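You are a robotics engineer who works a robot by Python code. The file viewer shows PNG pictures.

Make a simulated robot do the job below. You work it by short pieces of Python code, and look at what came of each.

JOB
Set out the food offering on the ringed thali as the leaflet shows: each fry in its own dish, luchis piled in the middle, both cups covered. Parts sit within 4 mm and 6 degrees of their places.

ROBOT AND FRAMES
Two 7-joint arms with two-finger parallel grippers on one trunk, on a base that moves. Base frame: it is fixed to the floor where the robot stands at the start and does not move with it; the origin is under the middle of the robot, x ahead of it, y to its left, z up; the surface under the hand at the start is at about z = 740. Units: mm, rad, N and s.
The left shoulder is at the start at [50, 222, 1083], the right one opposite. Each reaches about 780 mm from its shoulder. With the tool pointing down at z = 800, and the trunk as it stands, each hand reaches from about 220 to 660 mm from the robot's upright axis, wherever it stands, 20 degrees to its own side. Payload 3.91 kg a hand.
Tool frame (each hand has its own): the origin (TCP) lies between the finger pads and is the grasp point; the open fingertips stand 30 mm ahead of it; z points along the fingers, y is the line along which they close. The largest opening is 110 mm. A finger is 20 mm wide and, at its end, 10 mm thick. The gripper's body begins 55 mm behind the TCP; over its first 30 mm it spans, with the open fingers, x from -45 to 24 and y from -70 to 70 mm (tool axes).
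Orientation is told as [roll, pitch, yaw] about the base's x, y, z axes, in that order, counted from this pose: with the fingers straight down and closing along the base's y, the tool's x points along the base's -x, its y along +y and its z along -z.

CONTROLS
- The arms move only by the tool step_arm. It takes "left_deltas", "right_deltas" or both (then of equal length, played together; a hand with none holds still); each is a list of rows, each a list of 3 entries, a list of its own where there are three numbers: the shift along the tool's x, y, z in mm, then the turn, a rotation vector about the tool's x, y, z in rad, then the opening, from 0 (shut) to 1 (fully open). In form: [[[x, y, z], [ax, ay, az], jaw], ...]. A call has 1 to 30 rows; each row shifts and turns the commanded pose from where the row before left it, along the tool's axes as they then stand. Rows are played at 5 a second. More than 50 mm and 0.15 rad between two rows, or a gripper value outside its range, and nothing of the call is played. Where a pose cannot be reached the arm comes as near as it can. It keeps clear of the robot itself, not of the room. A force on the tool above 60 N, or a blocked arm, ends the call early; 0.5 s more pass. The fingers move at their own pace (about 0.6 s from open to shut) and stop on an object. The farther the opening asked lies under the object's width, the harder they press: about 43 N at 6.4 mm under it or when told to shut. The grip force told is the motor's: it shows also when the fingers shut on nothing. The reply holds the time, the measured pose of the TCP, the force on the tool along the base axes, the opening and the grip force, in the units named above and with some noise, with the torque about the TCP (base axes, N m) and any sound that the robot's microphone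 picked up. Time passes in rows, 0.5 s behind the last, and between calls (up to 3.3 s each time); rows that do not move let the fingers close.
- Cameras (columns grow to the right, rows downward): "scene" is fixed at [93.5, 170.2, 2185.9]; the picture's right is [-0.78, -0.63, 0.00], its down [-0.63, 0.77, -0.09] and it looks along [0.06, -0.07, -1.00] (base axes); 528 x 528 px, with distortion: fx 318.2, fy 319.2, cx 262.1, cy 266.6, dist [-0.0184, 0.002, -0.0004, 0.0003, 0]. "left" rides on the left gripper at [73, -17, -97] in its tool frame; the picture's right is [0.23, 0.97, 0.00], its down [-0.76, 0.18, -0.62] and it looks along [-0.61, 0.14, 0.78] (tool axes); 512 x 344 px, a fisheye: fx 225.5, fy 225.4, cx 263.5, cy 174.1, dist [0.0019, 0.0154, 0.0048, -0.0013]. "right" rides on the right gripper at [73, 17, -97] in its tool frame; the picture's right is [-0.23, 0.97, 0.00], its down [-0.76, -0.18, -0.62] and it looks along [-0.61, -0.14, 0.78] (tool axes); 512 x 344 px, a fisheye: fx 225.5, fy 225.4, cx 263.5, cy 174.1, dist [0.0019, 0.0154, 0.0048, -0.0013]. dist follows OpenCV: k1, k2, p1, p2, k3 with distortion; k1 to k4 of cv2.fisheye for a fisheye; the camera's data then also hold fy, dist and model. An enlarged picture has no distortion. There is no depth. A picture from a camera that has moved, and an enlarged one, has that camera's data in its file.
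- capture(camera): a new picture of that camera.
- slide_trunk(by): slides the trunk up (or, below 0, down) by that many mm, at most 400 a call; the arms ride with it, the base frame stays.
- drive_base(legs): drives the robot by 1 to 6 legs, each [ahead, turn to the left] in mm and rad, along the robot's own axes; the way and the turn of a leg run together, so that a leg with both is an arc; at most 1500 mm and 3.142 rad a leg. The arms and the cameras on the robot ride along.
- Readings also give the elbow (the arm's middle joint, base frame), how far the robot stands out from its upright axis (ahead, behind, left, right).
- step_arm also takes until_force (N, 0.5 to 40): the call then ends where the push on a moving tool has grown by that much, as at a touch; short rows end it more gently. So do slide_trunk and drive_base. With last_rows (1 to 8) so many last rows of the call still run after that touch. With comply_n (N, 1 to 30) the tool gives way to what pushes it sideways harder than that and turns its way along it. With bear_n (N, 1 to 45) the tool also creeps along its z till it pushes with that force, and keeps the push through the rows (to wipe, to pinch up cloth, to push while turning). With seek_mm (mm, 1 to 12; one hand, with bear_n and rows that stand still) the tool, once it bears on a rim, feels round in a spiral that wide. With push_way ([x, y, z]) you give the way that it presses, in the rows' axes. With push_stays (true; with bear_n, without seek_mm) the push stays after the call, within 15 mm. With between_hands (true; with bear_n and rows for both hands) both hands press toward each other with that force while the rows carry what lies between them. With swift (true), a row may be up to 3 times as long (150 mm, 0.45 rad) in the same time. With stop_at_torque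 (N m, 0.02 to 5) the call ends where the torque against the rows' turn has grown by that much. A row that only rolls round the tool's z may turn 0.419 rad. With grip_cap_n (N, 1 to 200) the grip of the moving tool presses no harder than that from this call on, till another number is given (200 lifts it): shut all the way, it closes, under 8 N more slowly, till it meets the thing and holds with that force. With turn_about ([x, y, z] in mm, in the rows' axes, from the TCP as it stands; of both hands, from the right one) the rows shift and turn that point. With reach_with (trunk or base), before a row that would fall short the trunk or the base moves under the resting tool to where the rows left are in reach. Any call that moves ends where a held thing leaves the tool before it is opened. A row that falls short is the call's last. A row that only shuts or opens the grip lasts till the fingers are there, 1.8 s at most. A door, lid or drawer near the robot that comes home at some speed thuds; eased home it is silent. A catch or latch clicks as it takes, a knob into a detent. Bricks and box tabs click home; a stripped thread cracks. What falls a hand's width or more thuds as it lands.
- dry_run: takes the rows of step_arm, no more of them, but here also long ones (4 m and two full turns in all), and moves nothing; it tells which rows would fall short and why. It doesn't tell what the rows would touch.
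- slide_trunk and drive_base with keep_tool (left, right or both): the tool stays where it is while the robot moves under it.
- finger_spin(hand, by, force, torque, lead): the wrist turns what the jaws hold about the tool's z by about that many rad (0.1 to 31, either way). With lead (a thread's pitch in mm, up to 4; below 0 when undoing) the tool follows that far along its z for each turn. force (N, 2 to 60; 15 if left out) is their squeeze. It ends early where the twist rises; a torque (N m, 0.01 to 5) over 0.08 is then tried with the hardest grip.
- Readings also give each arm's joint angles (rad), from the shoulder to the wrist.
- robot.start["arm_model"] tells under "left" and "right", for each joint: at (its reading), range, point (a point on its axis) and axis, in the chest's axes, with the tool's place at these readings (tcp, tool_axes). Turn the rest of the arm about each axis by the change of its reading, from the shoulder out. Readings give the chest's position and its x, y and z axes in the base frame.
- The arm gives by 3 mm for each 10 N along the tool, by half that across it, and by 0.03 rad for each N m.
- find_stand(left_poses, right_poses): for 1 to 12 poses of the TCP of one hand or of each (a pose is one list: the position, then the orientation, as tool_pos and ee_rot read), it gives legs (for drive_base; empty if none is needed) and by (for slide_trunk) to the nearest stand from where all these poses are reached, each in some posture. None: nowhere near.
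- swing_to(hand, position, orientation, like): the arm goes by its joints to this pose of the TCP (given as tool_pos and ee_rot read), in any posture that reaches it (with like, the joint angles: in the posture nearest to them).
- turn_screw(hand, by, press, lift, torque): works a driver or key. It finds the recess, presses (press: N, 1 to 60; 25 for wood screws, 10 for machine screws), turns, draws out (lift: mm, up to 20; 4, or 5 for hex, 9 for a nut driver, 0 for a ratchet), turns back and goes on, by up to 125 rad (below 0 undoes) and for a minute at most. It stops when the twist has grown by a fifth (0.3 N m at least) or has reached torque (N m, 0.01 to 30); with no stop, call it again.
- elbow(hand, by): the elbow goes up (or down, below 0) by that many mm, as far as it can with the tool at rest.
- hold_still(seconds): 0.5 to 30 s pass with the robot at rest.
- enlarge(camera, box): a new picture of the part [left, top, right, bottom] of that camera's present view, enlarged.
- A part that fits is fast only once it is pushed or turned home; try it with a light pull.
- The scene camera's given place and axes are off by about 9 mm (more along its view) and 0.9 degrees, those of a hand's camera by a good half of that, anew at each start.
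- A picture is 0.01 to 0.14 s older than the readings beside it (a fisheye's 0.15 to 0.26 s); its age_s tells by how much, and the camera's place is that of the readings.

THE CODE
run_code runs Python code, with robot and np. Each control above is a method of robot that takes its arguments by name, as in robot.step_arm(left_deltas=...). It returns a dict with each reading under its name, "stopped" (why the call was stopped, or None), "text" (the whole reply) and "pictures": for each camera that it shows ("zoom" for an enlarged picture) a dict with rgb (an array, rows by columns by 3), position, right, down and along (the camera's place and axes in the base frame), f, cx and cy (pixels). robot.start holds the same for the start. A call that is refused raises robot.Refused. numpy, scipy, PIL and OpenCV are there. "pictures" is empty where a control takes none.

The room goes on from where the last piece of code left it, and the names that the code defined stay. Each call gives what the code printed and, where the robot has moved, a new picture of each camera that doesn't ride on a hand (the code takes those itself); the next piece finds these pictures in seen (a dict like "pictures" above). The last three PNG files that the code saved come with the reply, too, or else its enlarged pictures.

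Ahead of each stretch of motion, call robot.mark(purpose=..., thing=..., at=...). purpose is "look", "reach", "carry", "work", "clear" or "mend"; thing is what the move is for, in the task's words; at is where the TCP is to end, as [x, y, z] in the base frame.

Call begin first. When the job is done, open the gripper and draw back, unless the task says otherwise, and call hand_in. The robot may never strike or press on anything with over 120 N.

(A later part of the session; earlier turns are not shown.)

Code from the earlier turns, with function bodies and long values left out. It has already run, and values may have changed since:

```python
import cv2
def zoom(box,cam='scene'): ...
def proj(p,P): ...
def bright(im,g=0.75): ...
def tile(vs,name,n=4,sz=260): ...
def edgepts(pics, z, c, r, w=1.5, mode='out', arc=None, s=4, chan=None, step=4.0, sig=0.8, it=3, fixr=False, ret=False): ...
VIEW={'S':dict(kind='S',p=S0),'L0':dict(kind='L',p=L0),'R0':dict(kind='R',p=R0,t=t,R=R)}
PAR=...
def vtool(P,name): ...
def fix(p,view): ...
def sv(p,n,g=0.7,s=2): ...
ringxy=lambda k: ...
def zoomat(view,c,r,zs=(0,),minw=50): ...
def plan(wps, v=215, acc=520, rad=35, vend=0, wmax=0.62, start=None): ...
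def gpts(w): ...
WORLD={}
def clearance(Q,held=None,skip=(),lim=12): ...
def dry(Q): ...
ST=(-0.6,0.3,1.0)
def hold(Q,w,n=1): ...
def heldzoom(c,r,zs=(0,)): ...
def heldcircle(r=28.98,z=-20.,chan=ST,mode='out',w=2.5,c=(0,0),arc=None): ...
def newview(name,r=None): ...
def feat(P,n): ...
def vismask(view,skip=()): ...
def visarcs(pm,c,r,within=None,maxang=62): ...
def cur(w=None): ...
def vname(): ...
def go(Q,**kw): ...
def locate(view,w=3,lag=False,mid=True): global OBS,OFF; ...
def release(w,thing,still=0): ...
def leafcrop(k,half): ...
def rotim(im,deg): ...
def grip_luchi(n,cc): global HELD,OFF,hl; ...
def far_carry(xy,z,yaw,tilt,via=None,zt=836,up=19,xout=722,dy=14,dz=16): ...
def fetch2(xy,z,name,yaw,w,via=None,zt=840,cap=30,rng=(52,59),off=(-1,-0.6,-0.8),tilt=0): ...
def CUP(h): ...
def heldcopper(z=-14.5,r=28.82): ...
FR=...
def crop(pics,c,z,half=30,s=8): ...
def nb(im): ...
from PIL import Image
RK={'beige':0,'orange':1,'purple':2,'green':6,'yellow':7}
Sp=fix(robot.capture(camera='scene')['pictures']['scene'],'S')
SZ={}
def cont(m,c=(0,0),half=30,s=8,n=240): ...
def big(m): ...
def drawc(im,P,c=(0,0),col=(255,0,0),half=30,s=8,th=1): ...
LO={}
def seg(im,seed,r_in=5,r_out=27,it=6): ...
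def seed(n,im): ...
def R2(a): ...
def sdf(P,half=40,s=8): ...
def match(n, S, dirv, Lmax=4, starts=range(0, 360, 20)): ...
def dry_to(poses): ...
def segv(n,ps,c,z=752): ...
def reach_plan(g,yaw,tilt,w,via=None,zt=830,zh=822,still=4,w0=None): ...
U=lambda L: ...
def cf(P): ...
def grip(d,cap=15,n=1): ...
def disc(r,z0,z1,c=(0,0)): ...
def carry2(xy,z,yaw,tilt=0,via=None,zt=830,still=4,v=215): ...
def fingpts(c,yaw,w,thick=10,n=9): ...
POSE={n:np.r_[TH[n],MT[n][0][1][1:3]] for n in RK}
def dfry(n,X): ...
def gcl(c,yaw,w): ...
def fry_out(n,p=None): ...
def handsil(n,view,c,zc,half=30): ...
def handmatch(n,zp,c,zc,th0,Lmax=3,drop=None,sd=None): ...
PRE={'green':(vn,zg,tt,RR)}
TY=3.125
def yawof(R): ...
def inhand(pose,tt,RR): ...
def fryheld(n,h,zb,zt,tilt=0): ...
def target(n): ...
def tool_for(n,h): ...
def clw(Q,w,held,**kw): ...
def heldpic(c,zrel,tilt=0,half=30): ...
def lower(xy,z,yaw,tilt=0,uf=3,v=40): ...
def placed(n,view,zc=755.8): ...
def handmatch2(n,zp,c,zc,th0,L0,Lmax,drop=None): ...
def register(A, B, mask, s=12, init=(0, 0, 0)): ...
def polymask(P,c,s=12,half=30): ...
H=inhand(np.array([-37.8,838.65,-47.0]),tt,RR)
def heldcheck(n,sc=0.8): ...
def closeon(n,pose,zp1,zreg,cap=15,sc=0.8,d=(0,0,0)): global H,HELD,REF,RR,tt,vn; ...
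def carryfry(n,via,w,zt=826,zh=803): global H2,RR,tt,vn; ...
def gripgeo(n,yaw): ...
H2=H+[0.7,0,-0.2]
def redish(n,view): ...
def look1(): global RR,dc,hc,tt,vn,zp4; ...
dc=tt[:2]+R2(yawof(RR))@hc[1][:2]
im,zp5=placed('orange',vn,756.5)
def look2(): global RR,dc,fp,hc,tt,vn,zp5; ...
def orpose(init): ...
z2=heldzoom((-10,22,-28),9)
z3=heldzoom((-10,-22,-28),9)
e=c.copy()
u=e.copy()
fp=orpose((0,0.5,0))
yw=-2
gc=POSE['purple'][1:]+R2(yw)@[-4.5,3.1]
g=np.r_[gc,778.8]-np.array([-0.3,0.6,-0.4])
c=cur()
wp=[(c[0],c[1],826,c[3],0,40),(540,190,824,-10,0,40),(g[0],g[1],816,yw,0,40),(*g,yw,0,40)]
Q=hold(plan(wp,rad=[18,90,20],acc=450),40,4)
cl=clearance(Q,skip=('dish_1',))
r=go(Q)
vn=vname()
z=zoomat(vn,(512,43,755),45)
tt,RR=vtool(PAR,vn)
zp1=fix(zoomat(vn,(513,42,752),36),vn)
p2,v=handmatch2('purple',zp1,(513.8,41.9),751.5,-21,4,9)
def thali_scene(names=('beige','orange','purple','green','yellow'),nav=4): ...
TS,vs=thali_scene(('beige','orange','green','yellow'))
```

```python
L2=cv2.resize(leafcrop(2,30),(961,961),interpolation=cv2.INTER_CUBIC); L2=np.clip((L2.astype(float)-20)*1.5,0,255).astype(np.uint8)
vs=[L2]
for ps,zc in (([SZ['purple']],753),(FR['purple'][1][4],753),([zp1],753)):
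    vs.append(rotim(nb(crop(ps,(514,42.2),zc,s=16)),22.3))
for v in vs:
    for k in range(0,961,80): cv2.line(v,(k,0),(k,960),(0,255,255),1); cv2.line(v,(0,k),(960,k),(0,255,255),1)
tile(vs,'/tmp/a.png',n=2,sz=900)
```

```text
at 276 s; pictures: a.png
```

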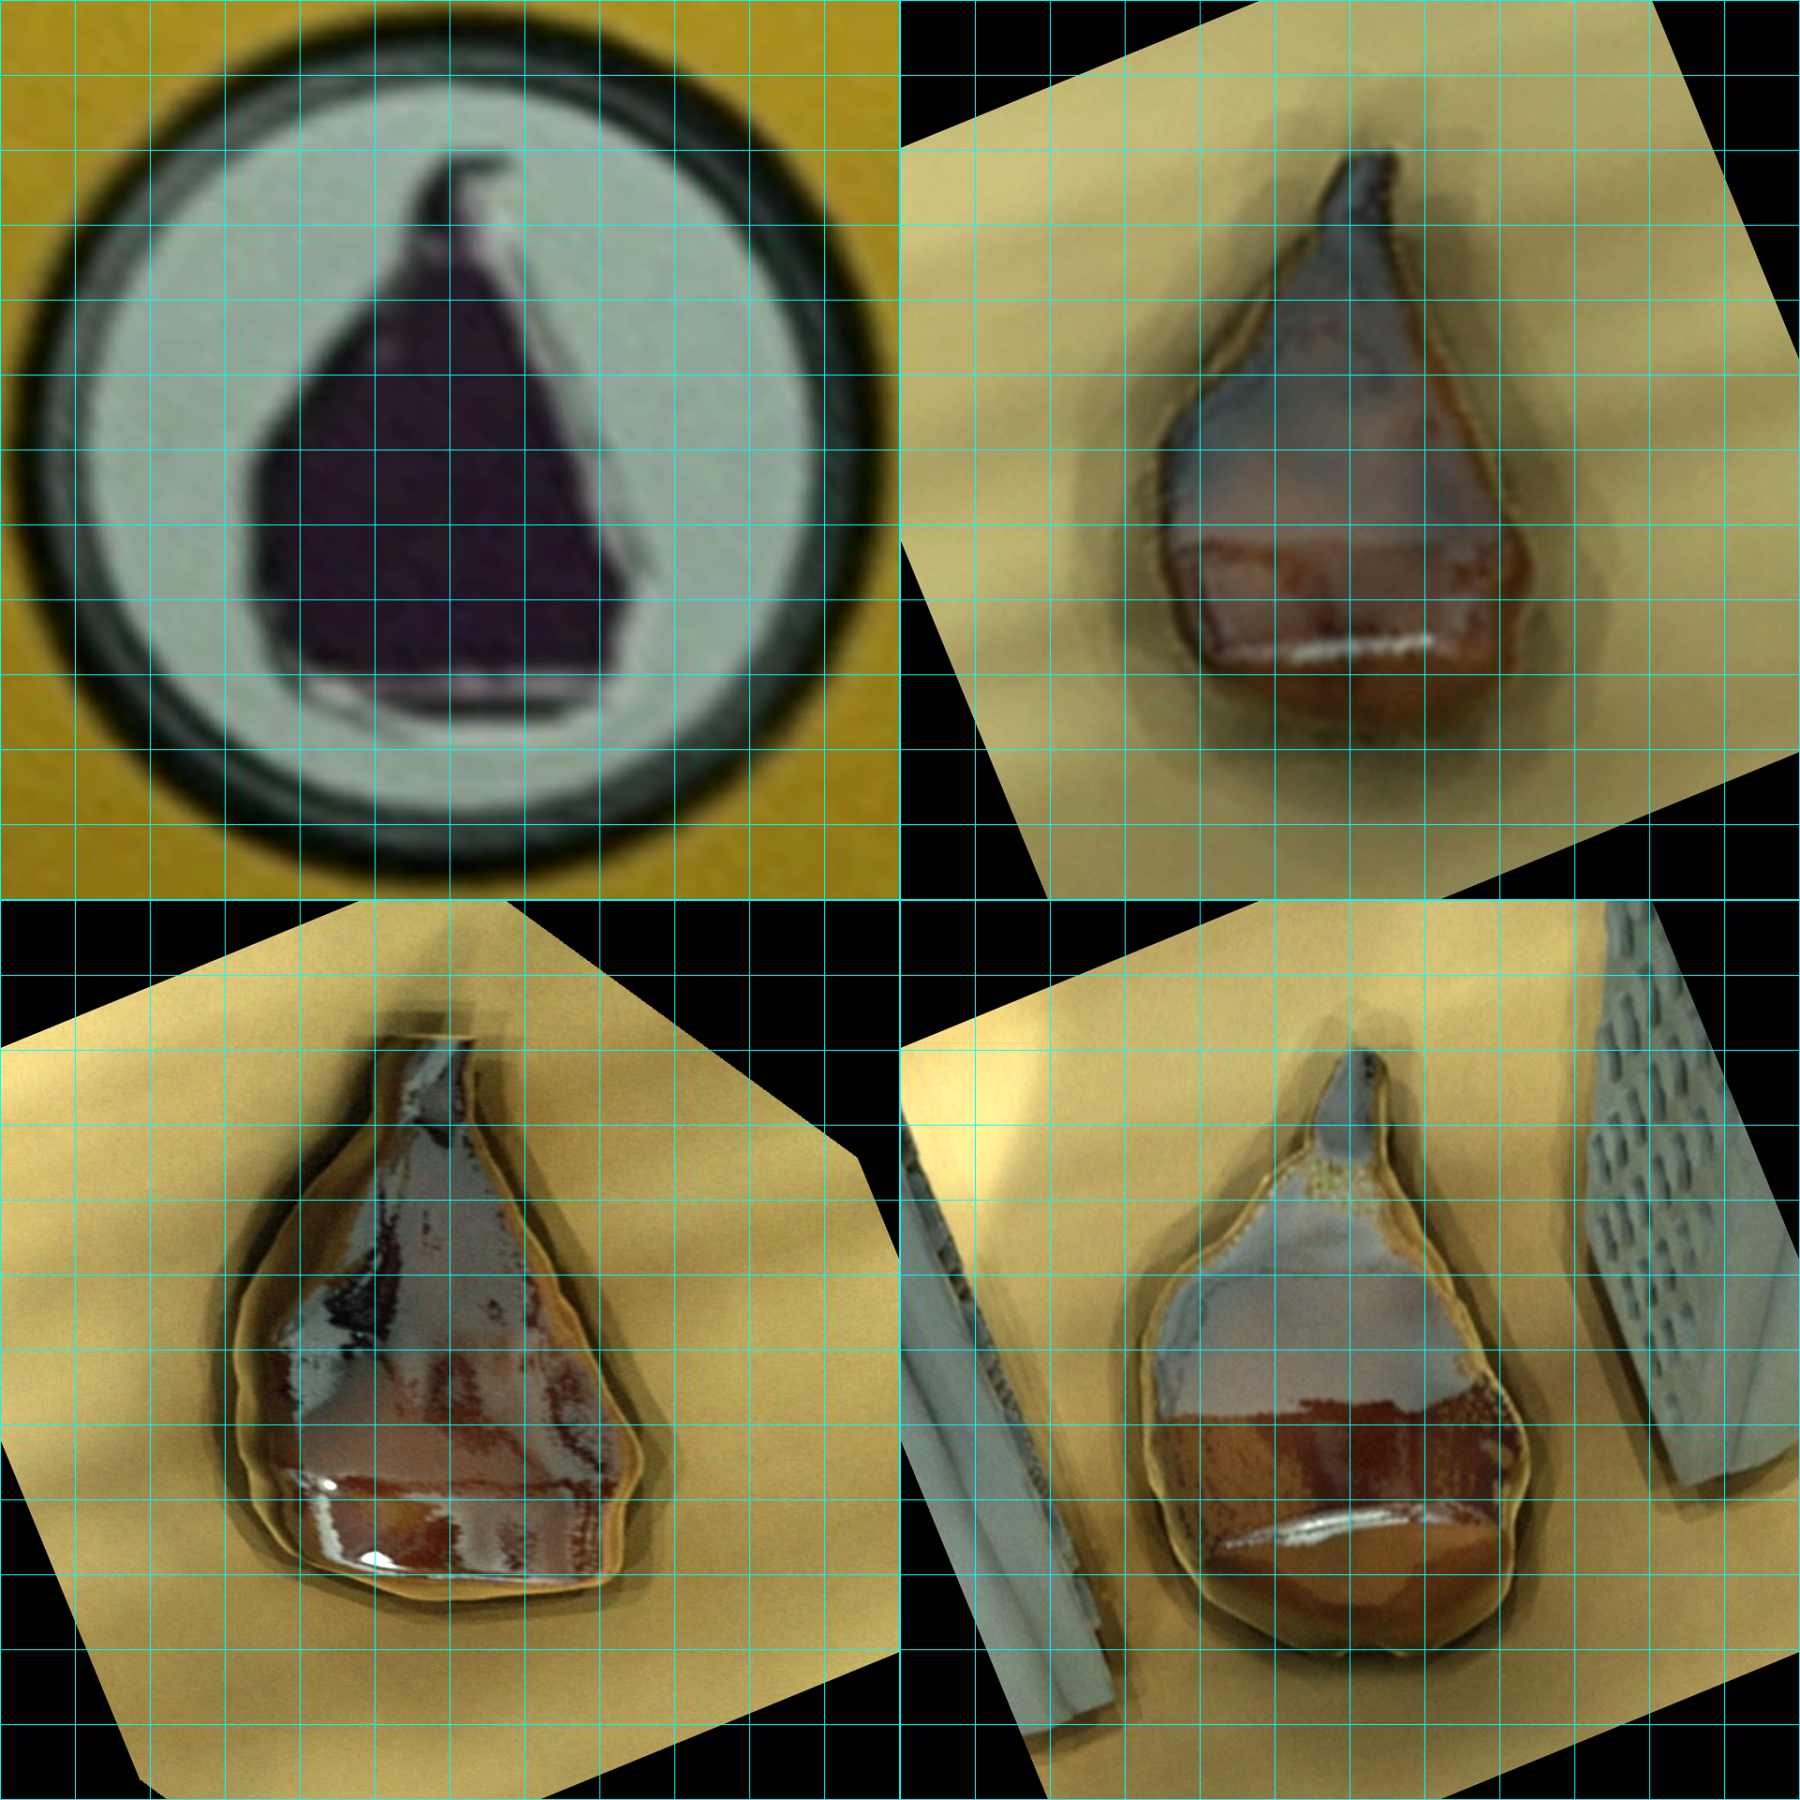

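```python
closeon('purple',np.array([-22.3,514.2,42.2]),zp1,755,sc=0.78)
```

```text
stopped: None | t=277.9 tool_pos=[509.0, 43.7, 779.3] ee_rot=[-0.001, 0.002, -0.033] force=[-0.3, 0.2, -0.9] width=22.5 finger_force=12.5 joint angles=[0.653, 2.19, -1.597, 2.321, -1.761, 0.648, -2.068] chest position=[87.9, 266.1, 1077.4]
   meas-cmd [-0.7 -0.9  0.1] [-0.05  0.12  0.11]
reg [ 2.22  0.41 -1.08] corr 0.74
H [-18.09   5.41  -3.16] base -34.6
at 278 s; pictures: scene, a.png
```

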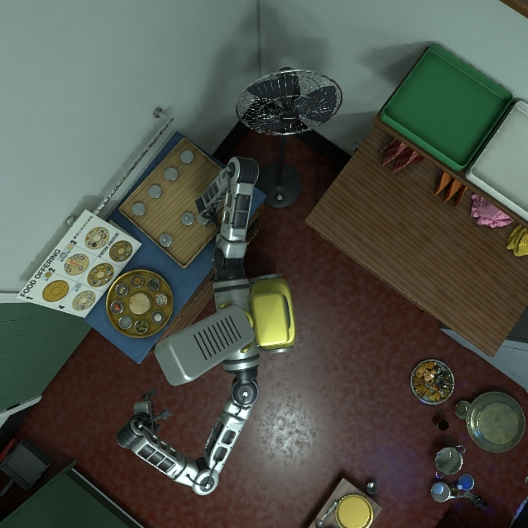

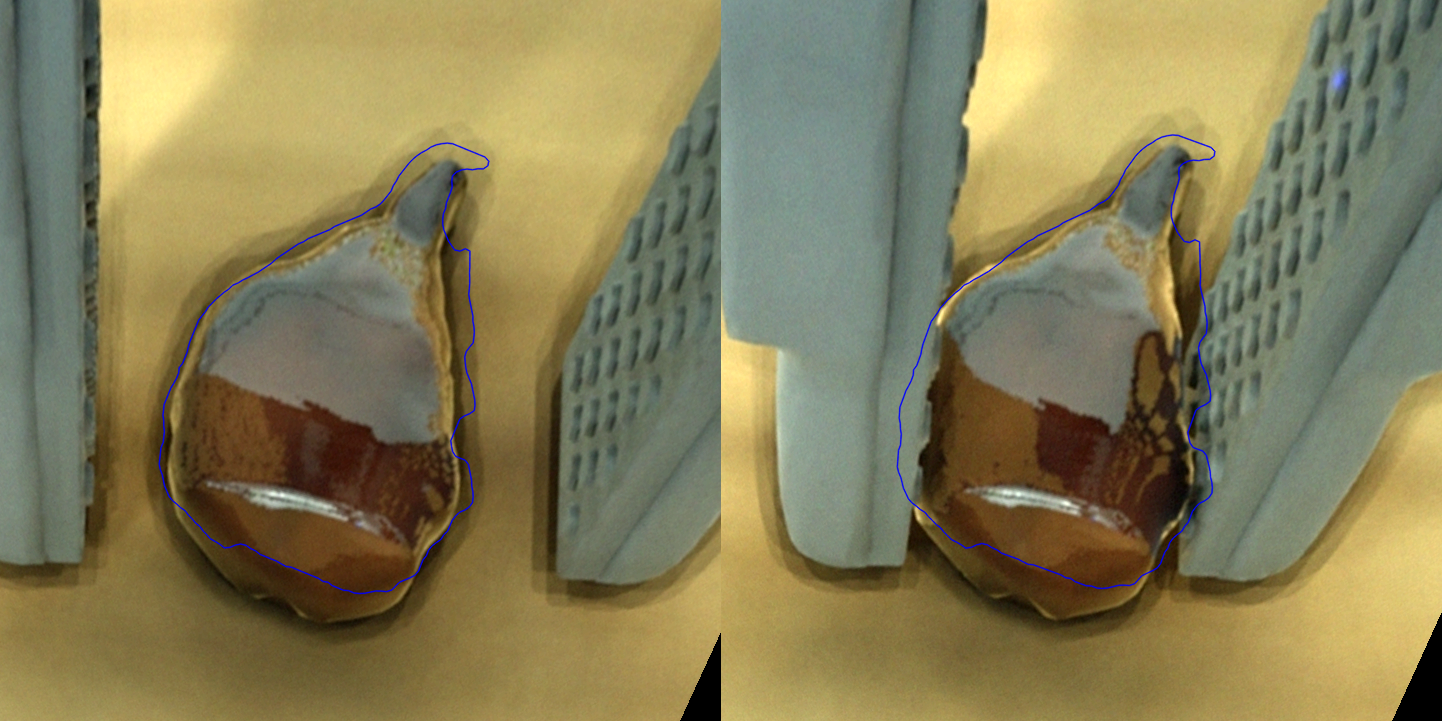

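```python
carryfry('purple',[(545,210,0.3)],23,zt=826,zh=804)
print(PAR['dish_2'],ringxy(2),H,H2)
```

```text
23 {'dish_2': (6.9, 18), 'floor': (3.3, 0)} every row is in reach
stopped: None | t=282.6 tool_pos=[510.3, 651.9, 804.0] ee_rot=[-0.005, -0.002, 0.366] force=[0.3, 0.1, -0.3] width=22.7 finger_force=12.4 joint angles=[1.251, 0.033, -1.185, 0.794, -2.059, 1.602, -2.0] chest position=[89.3, 266.0, 1080.8]
   meas-cmd [1.7 0.3 0. ] [-0.23 -0.21 -0.24]
[('mid', 0.15), ('dish_2', 0.19), ('dish_0', 0.19), ('dish_4', 0.21), ('dish_1', 0.09)]
OFF [0.47 0.6  0.33] [-0.12 -0.2  -0.14]
[509.05 652.2  804.33] 21.071633016839797
reg [-0.48  0.07 -0.24] corr 0.73
[515.18 651.59] [515.56 651.02] [-18.09   5.41  -3.16] [-18.57   5.48  -3.4 ]
at 283 s; pictures: scene, a.png, b.png
```

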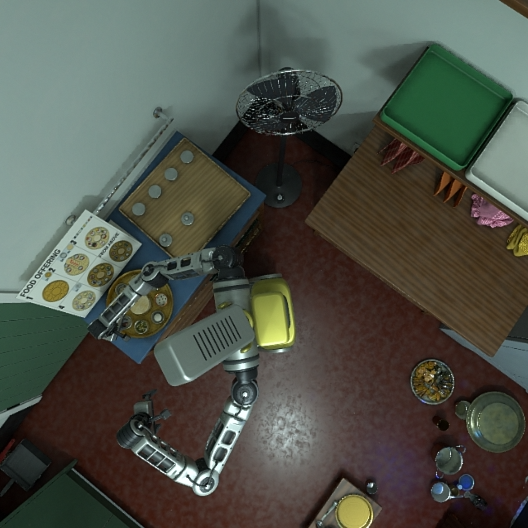

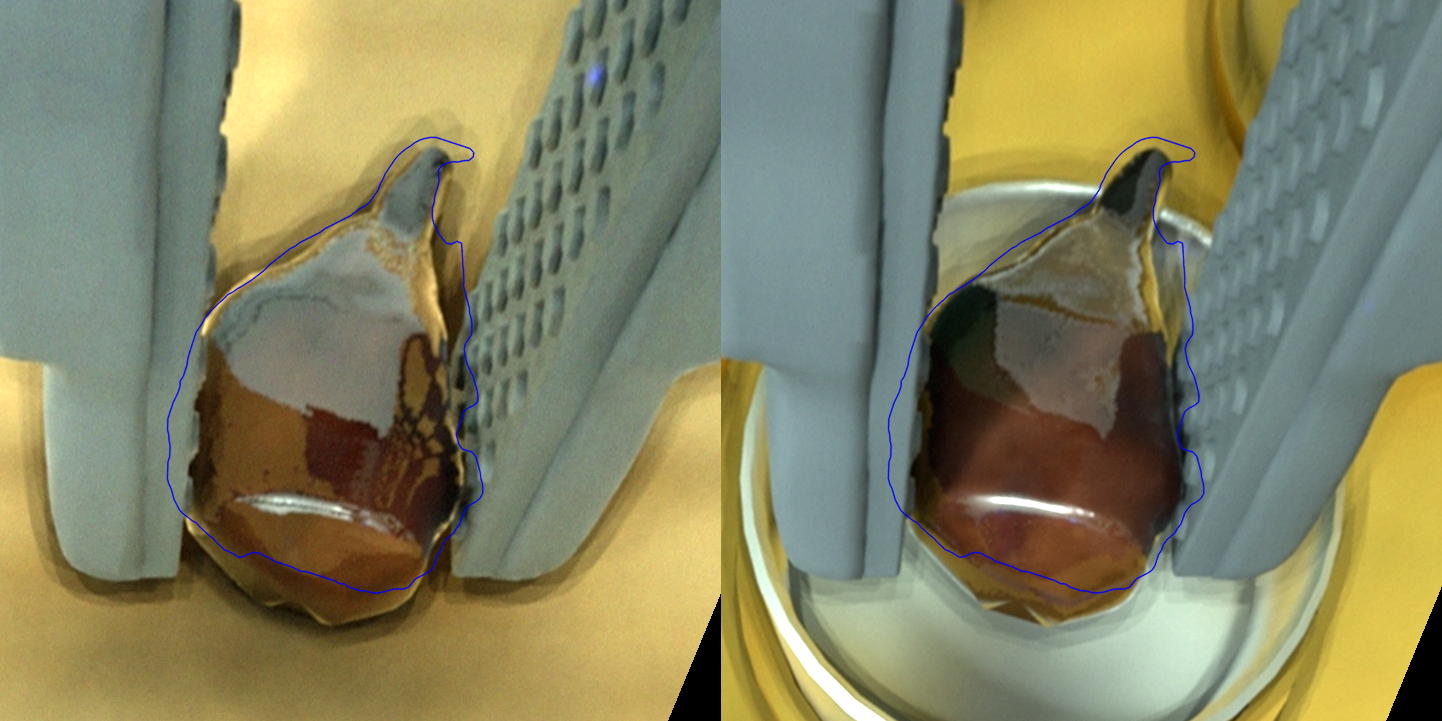

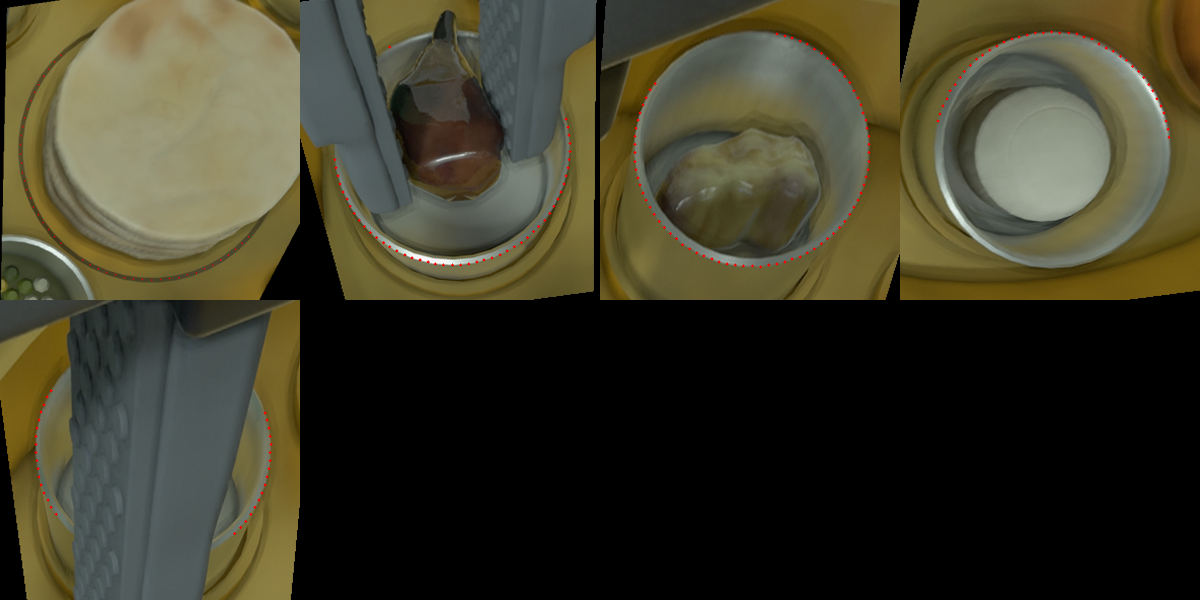

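```python
H2=H+[-0.2,0,-0.1]; xy,yw=tool_for('purple',H2)
r=lower(xy,793.9,yw,0,uf=2.5)
r=release(30,'purple fry',still=4); HELD=None
vn=vname(); vs=locate(vn); tt,RR=vtool(PAR,vn); print(tt,yawof(RR))
im,zpp=placed('purple',vn,756.3); 
A=crop([zp1],(514.2,42.2),753,s=12); B=crop([zpp],ringxy(2),756.3,s=12)
x=register(A,B,polymask(LO['purple']@R2(-22.3).T*0.95,(0,0)),init=(25.4,0,0)); print('theta',-22.3+x[0])
p3,v=handmatch2('purple',zpp,ringxy(2),754.8,3,4,9); print(ringxy(2),PAR['dish_2'])
tile([rotim(nb(A),25.4),im],'/tmp/a.png',n=2,sz=721)
```

```text
move [  0.09   0.17 -10.43   0.34]
stopped: None | t=283.6 tool_pos=[509.0, 653.1, 793.6] ee_rot=[-0.002, -0.001, 0.378] force=[0.6, -0.3, -0.2] width=22.7 finger_force=12.6 joint angles=[1.239, 0.024, -1.194, 0.771, -2.063, 1.58, -2.018] chest position=[89.3, 266.0, 1080.8]
   meas-cmd [0.3 1.3 0. ] [-0.09 -0.1   0.1 ]
stopped: None | t=285.0 tool_pos=[509.1, 651.6, 793.0] ee_rot=[-0.002, -0.001, 0.378] force=[0.1, 0.9, 0.1] width=30.7 finger_force=0.0 joint angles=[1.239, 0.028, -1.194, 0.777, -2.063, 1.58, -2.016] chest position=[89.3, 266.0, 1080.8]
   meas-cmd [ 0.4 -0.2 -0.6] [-0.09 -0.1   0.1 ]
[('mid', 0.15), ('dish_2', 0.15), ('dish_0', 0.15), ('dish_4', 0.2)]
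OFF [0.23 0.12 0.27] [-0.12 -0.21  0.08]
[508.9  651.88 793.84] 21.629783761199164
reg [27.81  0.93 -1.32] corr 0.59
theta 5.51069949590174
purple rms 0.81 [  5.7 515.4 650.2   5.9  -1.1]
[515.56 651.02] [515.18 651.59]
at 285 s; pictures: scene, a.png
```

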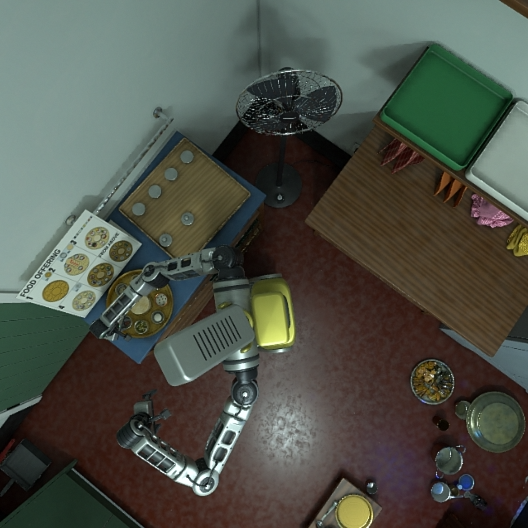

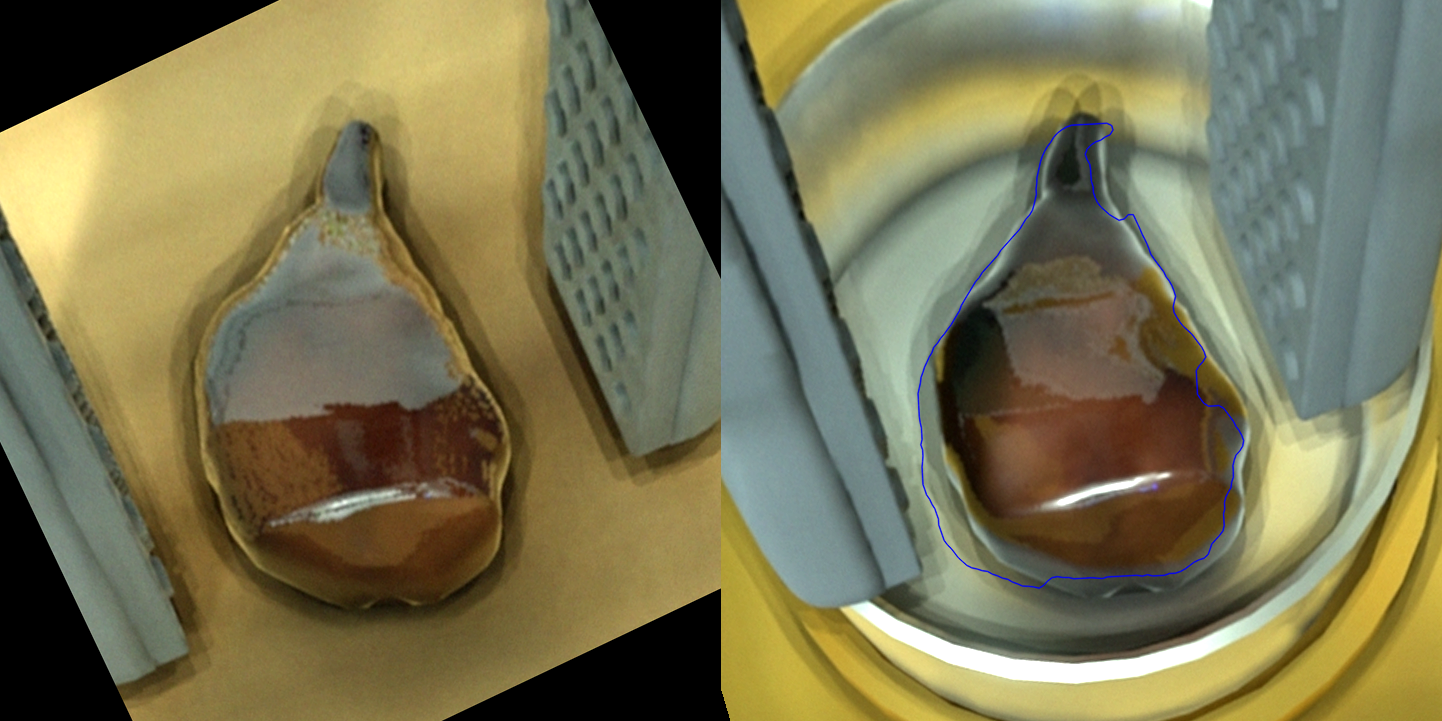

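```python
cands=[]
for name,V in VIEW.items():
    if V['kind']!='R': continue
    for zz in V.get('z',[]):
        try: f=fix(zz,name)
        except Exception: continue
        for n in ('lid1','lid2'):
            c=np.r_[PAR[n][:2],760]; uv=proj(f,c[None])[0]; h_,w2=f['rgb'].shape[:2]; d=c-f['position']
            if d@f['along']>0 and 0.2*w2<uv[0]<0.8*w2 and 0.2*h_<uv[1]<0.8*h_: cands.append((np.degrees(np.arctan2(-d[2],np.hypot(*d[:2]))),f['f']/np.linalg.norm(d),name,n,f))
cands.sort(key=lambda c:c[0]); print([(round(c[0]),round(c[1],1),c[2],c[3]) for c in cands]); print(PAR['lid1'],PAR['lid2'],PAR['cupS2'],PAR['cupC2'],PAR['cupS'],PAR['cupC'])
def upright(f,c,half=36,s=10):
    d=np.asarray(c)-f['position']; u=np.array([d[1],-d[0],0]); u/=np.linalg.norm(u)
    U_,Z_=np.meshgrid(np.arange(-half,half,1/s),np.arange(half,-half,-1/s)); P=np.asarray(c)+U_.ravel()[:,None]*u+Z_.ravel()[:,None]*np.array([0,0,1.])
    uv=proj(f,P).astype(np.float32); return cv2.remap(f['rgb'].astype(np.uint8),uv[:,0].reshape(U_.shape),uv[:,1].reshape(U_.shape),cv2.INTER_CUBIC)
tile([bright(c[4]['rgb'],0.7) for c in cands[:8]],'/tmp/a.png',n=4,sz=480)
```

```text
[(39, np.float64(1.3), 'R1', 'lid2'), (39, np.float64(0.5), 'R1', 'lid2'), (41, np.float64(1.5), 'R47', 'lid1'), (43, np.float64(2.0), 'R2', 'lid1'), (45, np.float64(6.5), 'R47', 'lid2'), (45, np.float64(2.6), 'R1', 'lid1'), (53, np.float64(4.7), 'R4', 'lid1'), (60, np.float64(4.8), 'R3', 'lid1'), (60, np.float64(5.0), 'R3', 'lid1'), (67, np.float64(4.6), 'R43', 'lid2'), (67, np.float64(6.6), 'R17', 'lid2')]
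[618.53 257.69 753.43  29.48] [603.99 118.81 753.56  29.49] [444.12 615.74 780.3   28.96] [452.28 470.94 780.63  28.82] [600.13  18.9  780.49  28.82] [529.09 119.21 781.18  28.82]
at 285 s; pictures: a.png
```

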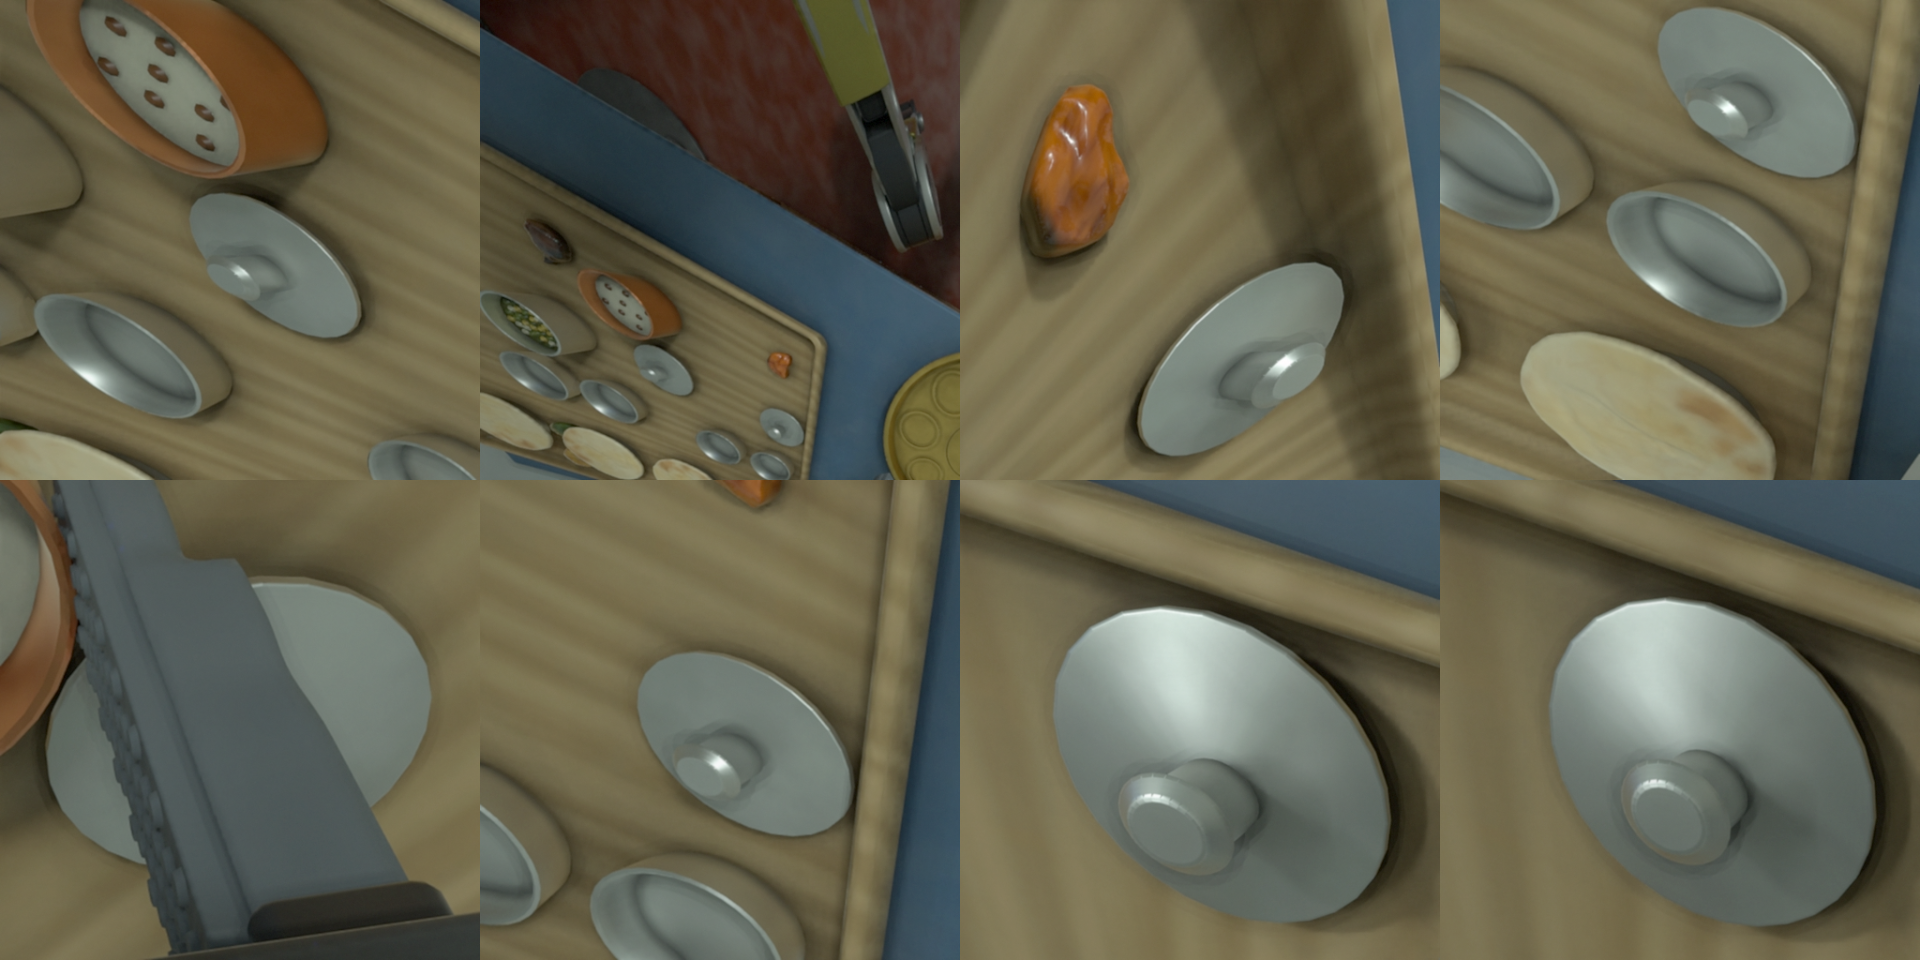

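```python
WORLD.pop('purple',None)
g=np.r_[PAR['lid1'][:2],792.0]-np.array([-0.3,-0.2,-0.5])
c=cur(); wp=[(c[0],c[1],828,c[3],0,30),(g[0],g[1],826,0,0,30),(*g,0,0,30)]
Q=hold(plan(wp,rad=[20,22],acc=450),30,4); Q[:,5]=30; cl=clearance(Q,skip=('dish_2',)); print(len(Q),cl,dry(Q))
assert all(v[0]>3 for v in cl.values()) and dry(Q).startswith('every row')
robot.mark(purpose='reach',thing='first lid',at=[float(PAR['lid1'][0]),float(PAR['lid1'][1]),792.0])
r=go(Q)
vn=vname(); newview(vn); tt,RR=vtool(PAR,vn); z=zoomat(vn,(*PAR['lid1'][:2],760),42); sv(z,'/tmp/a.png',s=1.5)
hl=heldcircle(r=29.48,z=753.5-tt[2],c=(0,0)); Image.fromarray(hl[2]).save('/tmp/b.png'); print(tt)
TS2,vs=thali_scene(('purple',)); Image.fromarray(cv2.resize(vs[0],None,fx=1.5,fy=1.5)).save('/tmp/c.png')
```

```text
19 {'lid1': (9.5, 14), 'lid1k': (5.5, 13), 'trayrim': (8.7, 14)} every row is in reach
stopped: None | t=288.9 tool_pos=[618.9, 258.1, 793.1] ee_rot=[0.003, 0.001, 0.003] force=[-0.2, 0.1, -0.1] width=30.7 finger_force=0.0 joint angles=[0.681, 1.417, -0.929, 1.946, -1.772, 1.389, -1.819] chest position=[88.7, 266.2, 1078.7]
   meas-cmd [0.1 0.2 0.6] [0.17 0.06 0.17]
held level [ -0.29   0.33 -39.17] rms 0.1 | free [ -0.34   0.35 -39.01] tilt [0.3 0.3] rms 0.09 68
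[618.82 257.78 792.93]
at 289 s; pictures: scene, a.png, b.png, c.png
```

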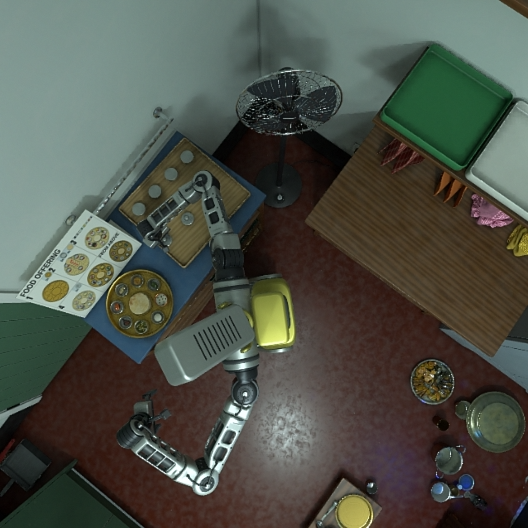

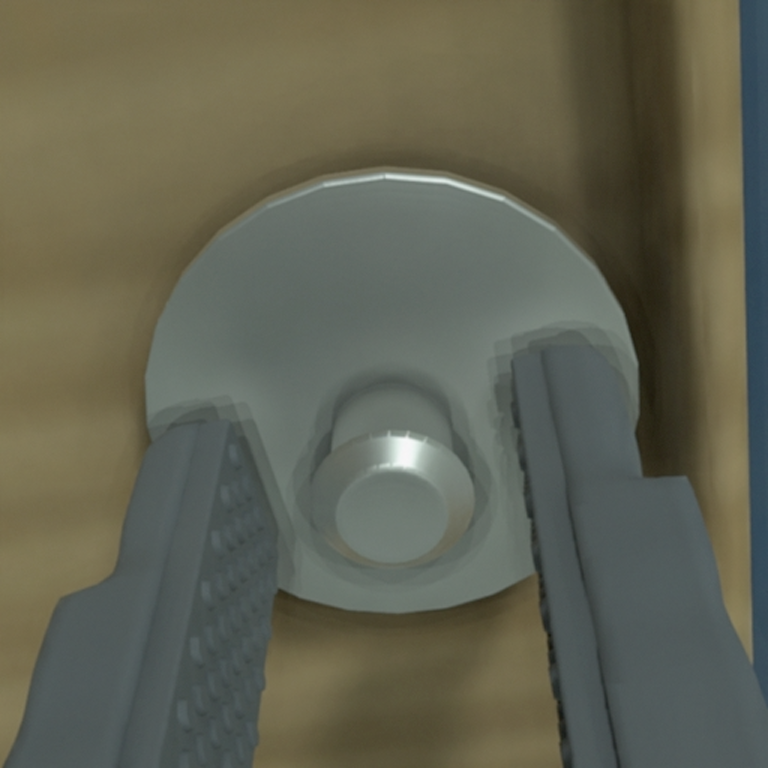

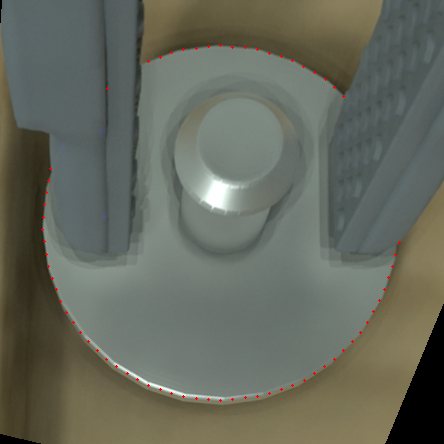

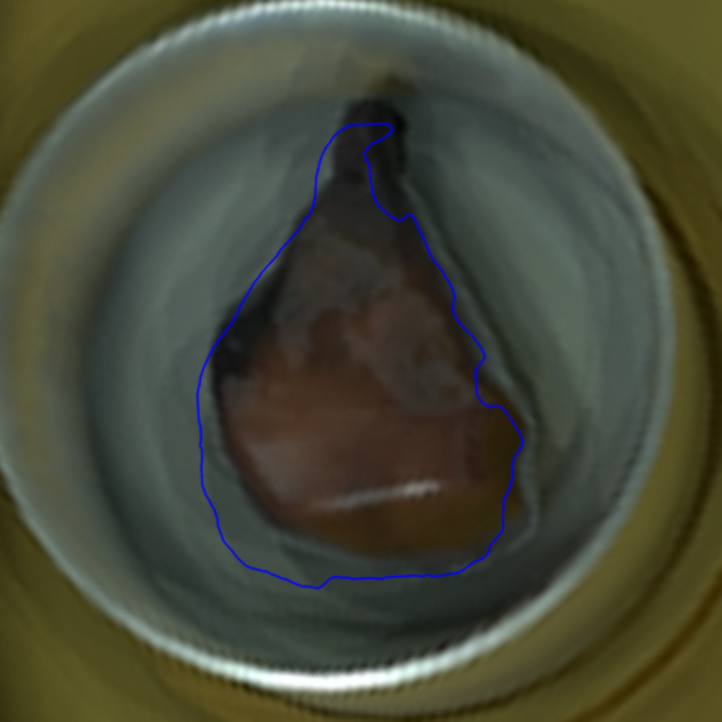

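```python
def scene_pic(c,z,hp=10,nav=5):
    uv=proj(Sp,np.array([[c[0],c[1],z]]))[0]; b=[int(round(uv[0]))-hp,int(round(uv[1]))-hp,int(round(uv[0]))+hp,int(round(uv[1]))+hp]
    zs=[zoom(b) for i in range(nav)]; q=dict(zs[0]); q['rgb']=np.mean([k['rgb'] for k in zs],0).astype(np.uint8); return fix(q,'S')
SP={}; vs=[]
for k in (0,1,2,4,6,7):
    n='dish_%d'%k; SP[k]=scene_pic(ringxy(k),758); c_,r_=feat(PAR,n)
    q,P,v=edgepts([SP[k]],c_[2],PAR[n],r_,w=3,mode='out',chan=ST,it=4); vs.append(v); print(n,q.round(2),'hand',PAR[n].round(2),'ring',ringxy(k).round(2),'off',np.linalg.norm(q[:2]-ringxy(k)).round(2))
tile(vs,'/tmp/a.png',n=6,sz=320)
c=ringxy(2); vs=[]
for zc in (753,756.3,759): 
    v=np.clip(crop([SP[2]],c,zc,s=12).astype(float)*2.0,0,255).astype(np.uint8); vs.append(drawc(v,fry_out('purple',np.r_[TY,c]),c,(0,0,255),s=12))
tile(vs,'/tmp/b.png',n=3,sz=640)
```

```text
dish_0 [623.83 553.54  28.92  90.  ] hand [624.21 553.69] ring [624.28 553.55] off 0.45
dish_1 [589.26 625.69  28.93  90.  ] hand [589.47 625.97] ring [590.11 624.8 ] off 1.22
dish_2 [515.1  651.53  28.91  90.  ] hand [515.18 651.59] ring [515.56 651.02] off 0.69
dish_4 [418.5  542.52  28.97  90.  ] hand [419.04 542.61] ring [418.09 542.3 ] off 0.47
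dish_6 [527.65 444.67  28.95  90.  ] hand [528.43 444.41] ring [526.82 444.83] off 0.85
dish_7 [596.55 479.59  28.91  90.  ] hand [597.06 479.84] ring [598.07 479.01] off 1.62
at 289 s; pictures: a.png, b.png
```

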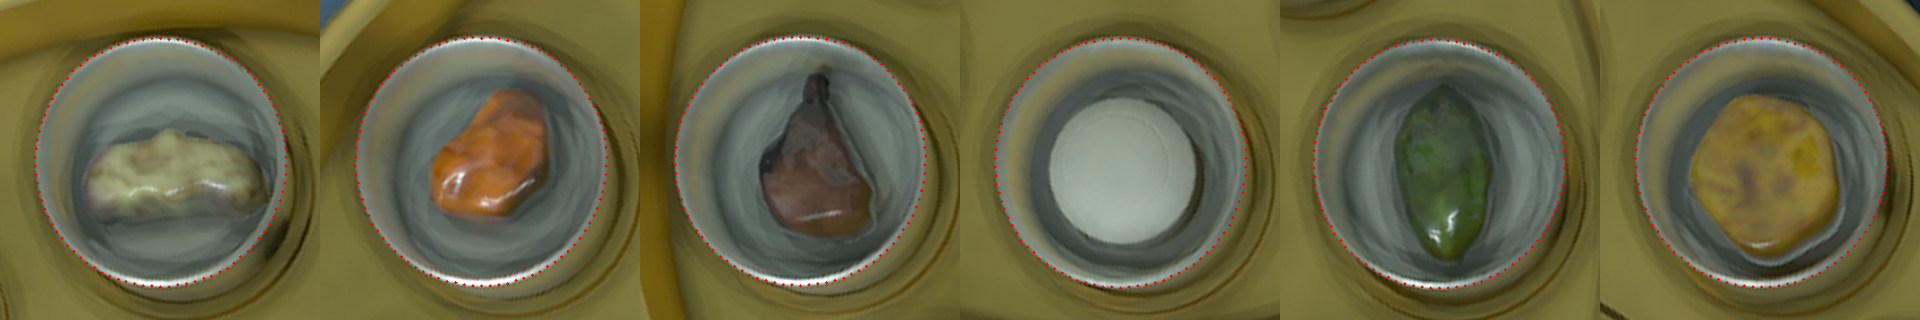

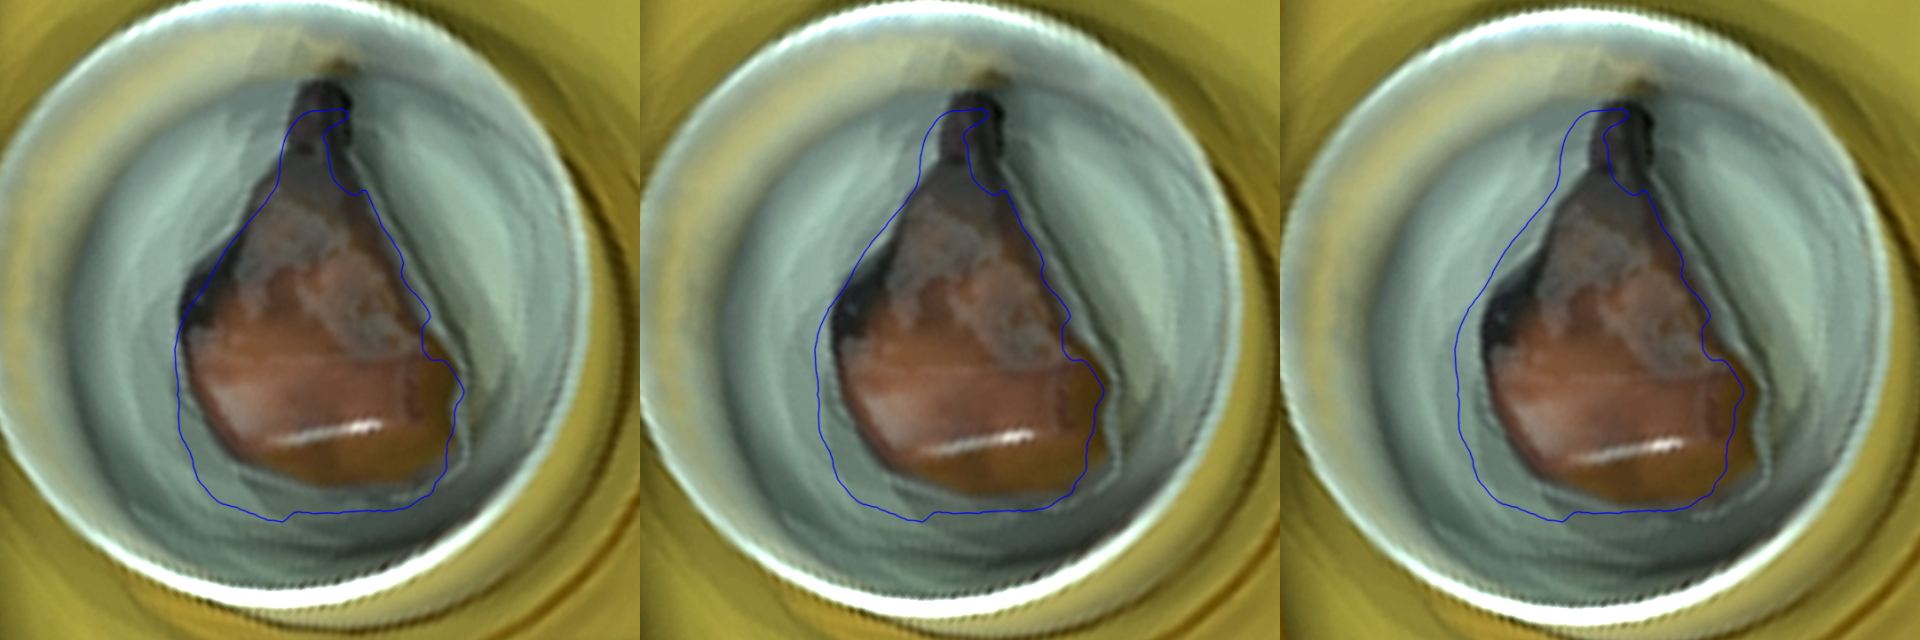

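```python
r=go(np.array([cur(0)+[0,0,-0.8,0,0,0]]),grip_cap_n=22); assert 12<r['right_width']<20
vn=vname(); newview(vn); tt,RR=vtool(PAR,vn)
hl0=heldcircle(r=29.48,z=753.5-tt[2],c=(0,0)); zl=hl0[1][2]
HELD=np.vstack([disc(29.5,-zl-2,-zl+2),disc(24,-zl+2,-zl+9)]); WORLD.pop('lid1'); WORLD.pop('lid1k')
cs=PAR['cupS2'][:2]; xy=cs-hl0[1][:2]-[0.7,0.7]
c=cur(); wp=[(c[0],c[1],842,0,0,0),(xy[0],xy[1],846,0,0,0),(xy[0],xy[1],834,0,0,0)]
Q=hold(plan(wp,rad=[32,11],v=205,acc=380),0,4); cl=clw(Q,16,HELD); print(len(Q),cl,dry(Q))
```

```text
stopped: None | t=290.1 tool_pos=[618.7, 258.6, 792.2] ee_rot=[0.003, 0.001, 0.003] force=[-0.4, -0.1, 0.6] width=16.2 finger_force=20.7 joint angles=[0.679, 1.414, -0.93, 1.946, -1.775, 1.388, -1.817] chest position=[88.7, 266.2, 1078.7]
   meas-cmd [-0.1  0.7  0.5] [0.17 0.06 0.17]
held level [  0.16  -0.36 -38.06] rms 0.08 | free [  0.15  -0.34 -38.01] tilt [0.2 0.3] rms 0.08 65
19 {'cupS2': (5.5, 18), 'trayrim': (3.6, 0), 'floor': (3.0, 0)} every row is in reach
at 290 s; pictures: scene, 1016_zoom.png
```

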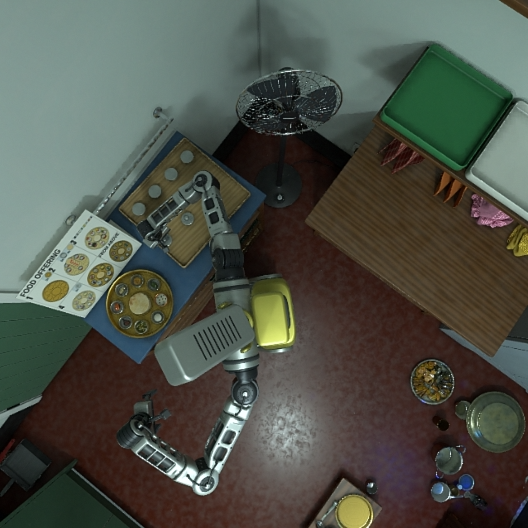

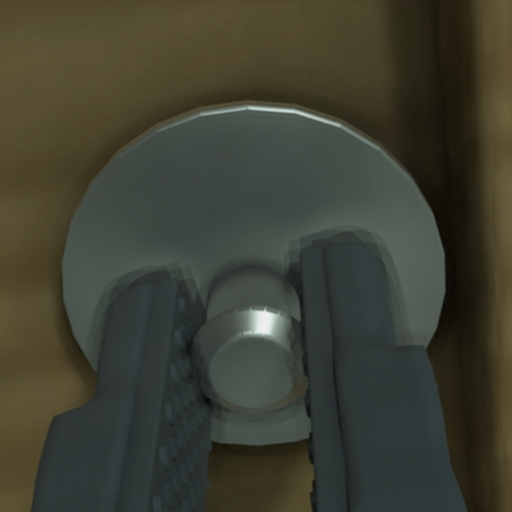

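```python
robot.mark(purpose='carry',thing='first lid',at=[float(cs[0]),float(cs[1]),821.0])
r=go(Q)
vn=vname(); vs=locate(vn); tt,RR=vtool(PAR,vn); print(tt,yawof(RR))
hl=heldcircle(r=29.48,z=zl,c=(0,0))
def cupfit(n,view,chan=ST):
    c_,r_=feat(PAR,n); f=fix(zoomat(view,c_,38),view); arcs,uv=visarcs(vismask(view,skip=(n,)),c_,r_,None)
    q,P,v=edgepts([f],c_[2],c_[:2],r_,w=2.5,mode='out',arc=arcs,chan=chan,fixr=True,it=4); print(n,q.round(2),'was',c_.round(2)); return q[:2],v,f
cq,v,f=cupfit('cupS2',vn); print('lid',tt[:2]+R2(yawof(RR))@hl[0][:2])
tile(vs+[hl[2],v],'/tmp/b.png',n=4,sz=400); sv(f,'/tmp/a.png',s=1.5)
```

```text
stopped: stopped in row 8 (right hand): the held thing left the tool; the commanded pose is now the measured one | t=292.1 tool_pos=[557.3, 382.3, 843.7] ee_rot=[0.001, 0.004, 0.0] force=[0.1, 0.0, 0.2] width=0.1 finger_force=33.4 joint angles=[0.92, 0.981, -0.918, 1.957, -1.859, 1.775, -1.491] chest position=[88.6, 266.7, 1078.7]
   meas-cmd [ 114.  -233.1    9.7] [ 0.06  0.23 -0.  ]
RESYNC
[('mid', 0.13), ('dish_7', 0.21), ('dish_6', 0.2)]
OFF [ 0.38  2.56 -0.89] [-0.01 -0.07  0.05]
[557.76 384.92 842.54] 0.05110311307618076
held level [  1.87  -2.   -40.03] rms 0.31 | free [  1.83  -1.95 -39.91] tilt [0.2 0.2] rms 0.31 45
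Traceback (most recent call last):
  File "code173", line 8, in <module>
    cq,v,f=cupfit('cupS2',vn); print('lid',tt[:2]+R2(yawof(RR))@hl[0][:2])
           ~~~~~~^^^^^^^^^^^^
  File "code173", line 6, in cupfit
    c_,r_=feat(PAR,n); f=fix(zoomat(view,c_,38),view); arcs,uv=visarcs(vismask(view,skip=(n,)),c_,r_,None)
                             ~~~~~~^^^^^^^^^^^^
  File "code28", line 16, in zoomat
    z=zoom([int(round(b)) for b in box],{'R':'right','S':'scene','L':'left'}[VIEW[view]['kind']])
  File "code2", line 3, in zoom
    return robot.enlarge(camera=cam,box=box)['pictures']['zoom']
           ~~~~~~~~~~~~~^^^^^^^^^^^^^^^^^^^^
Refused: the op, or a key or number that it needs
at 292 s; pictures: scene, 1023_zoom.png, 1024_zoom.png, 1025_zoom.png
```

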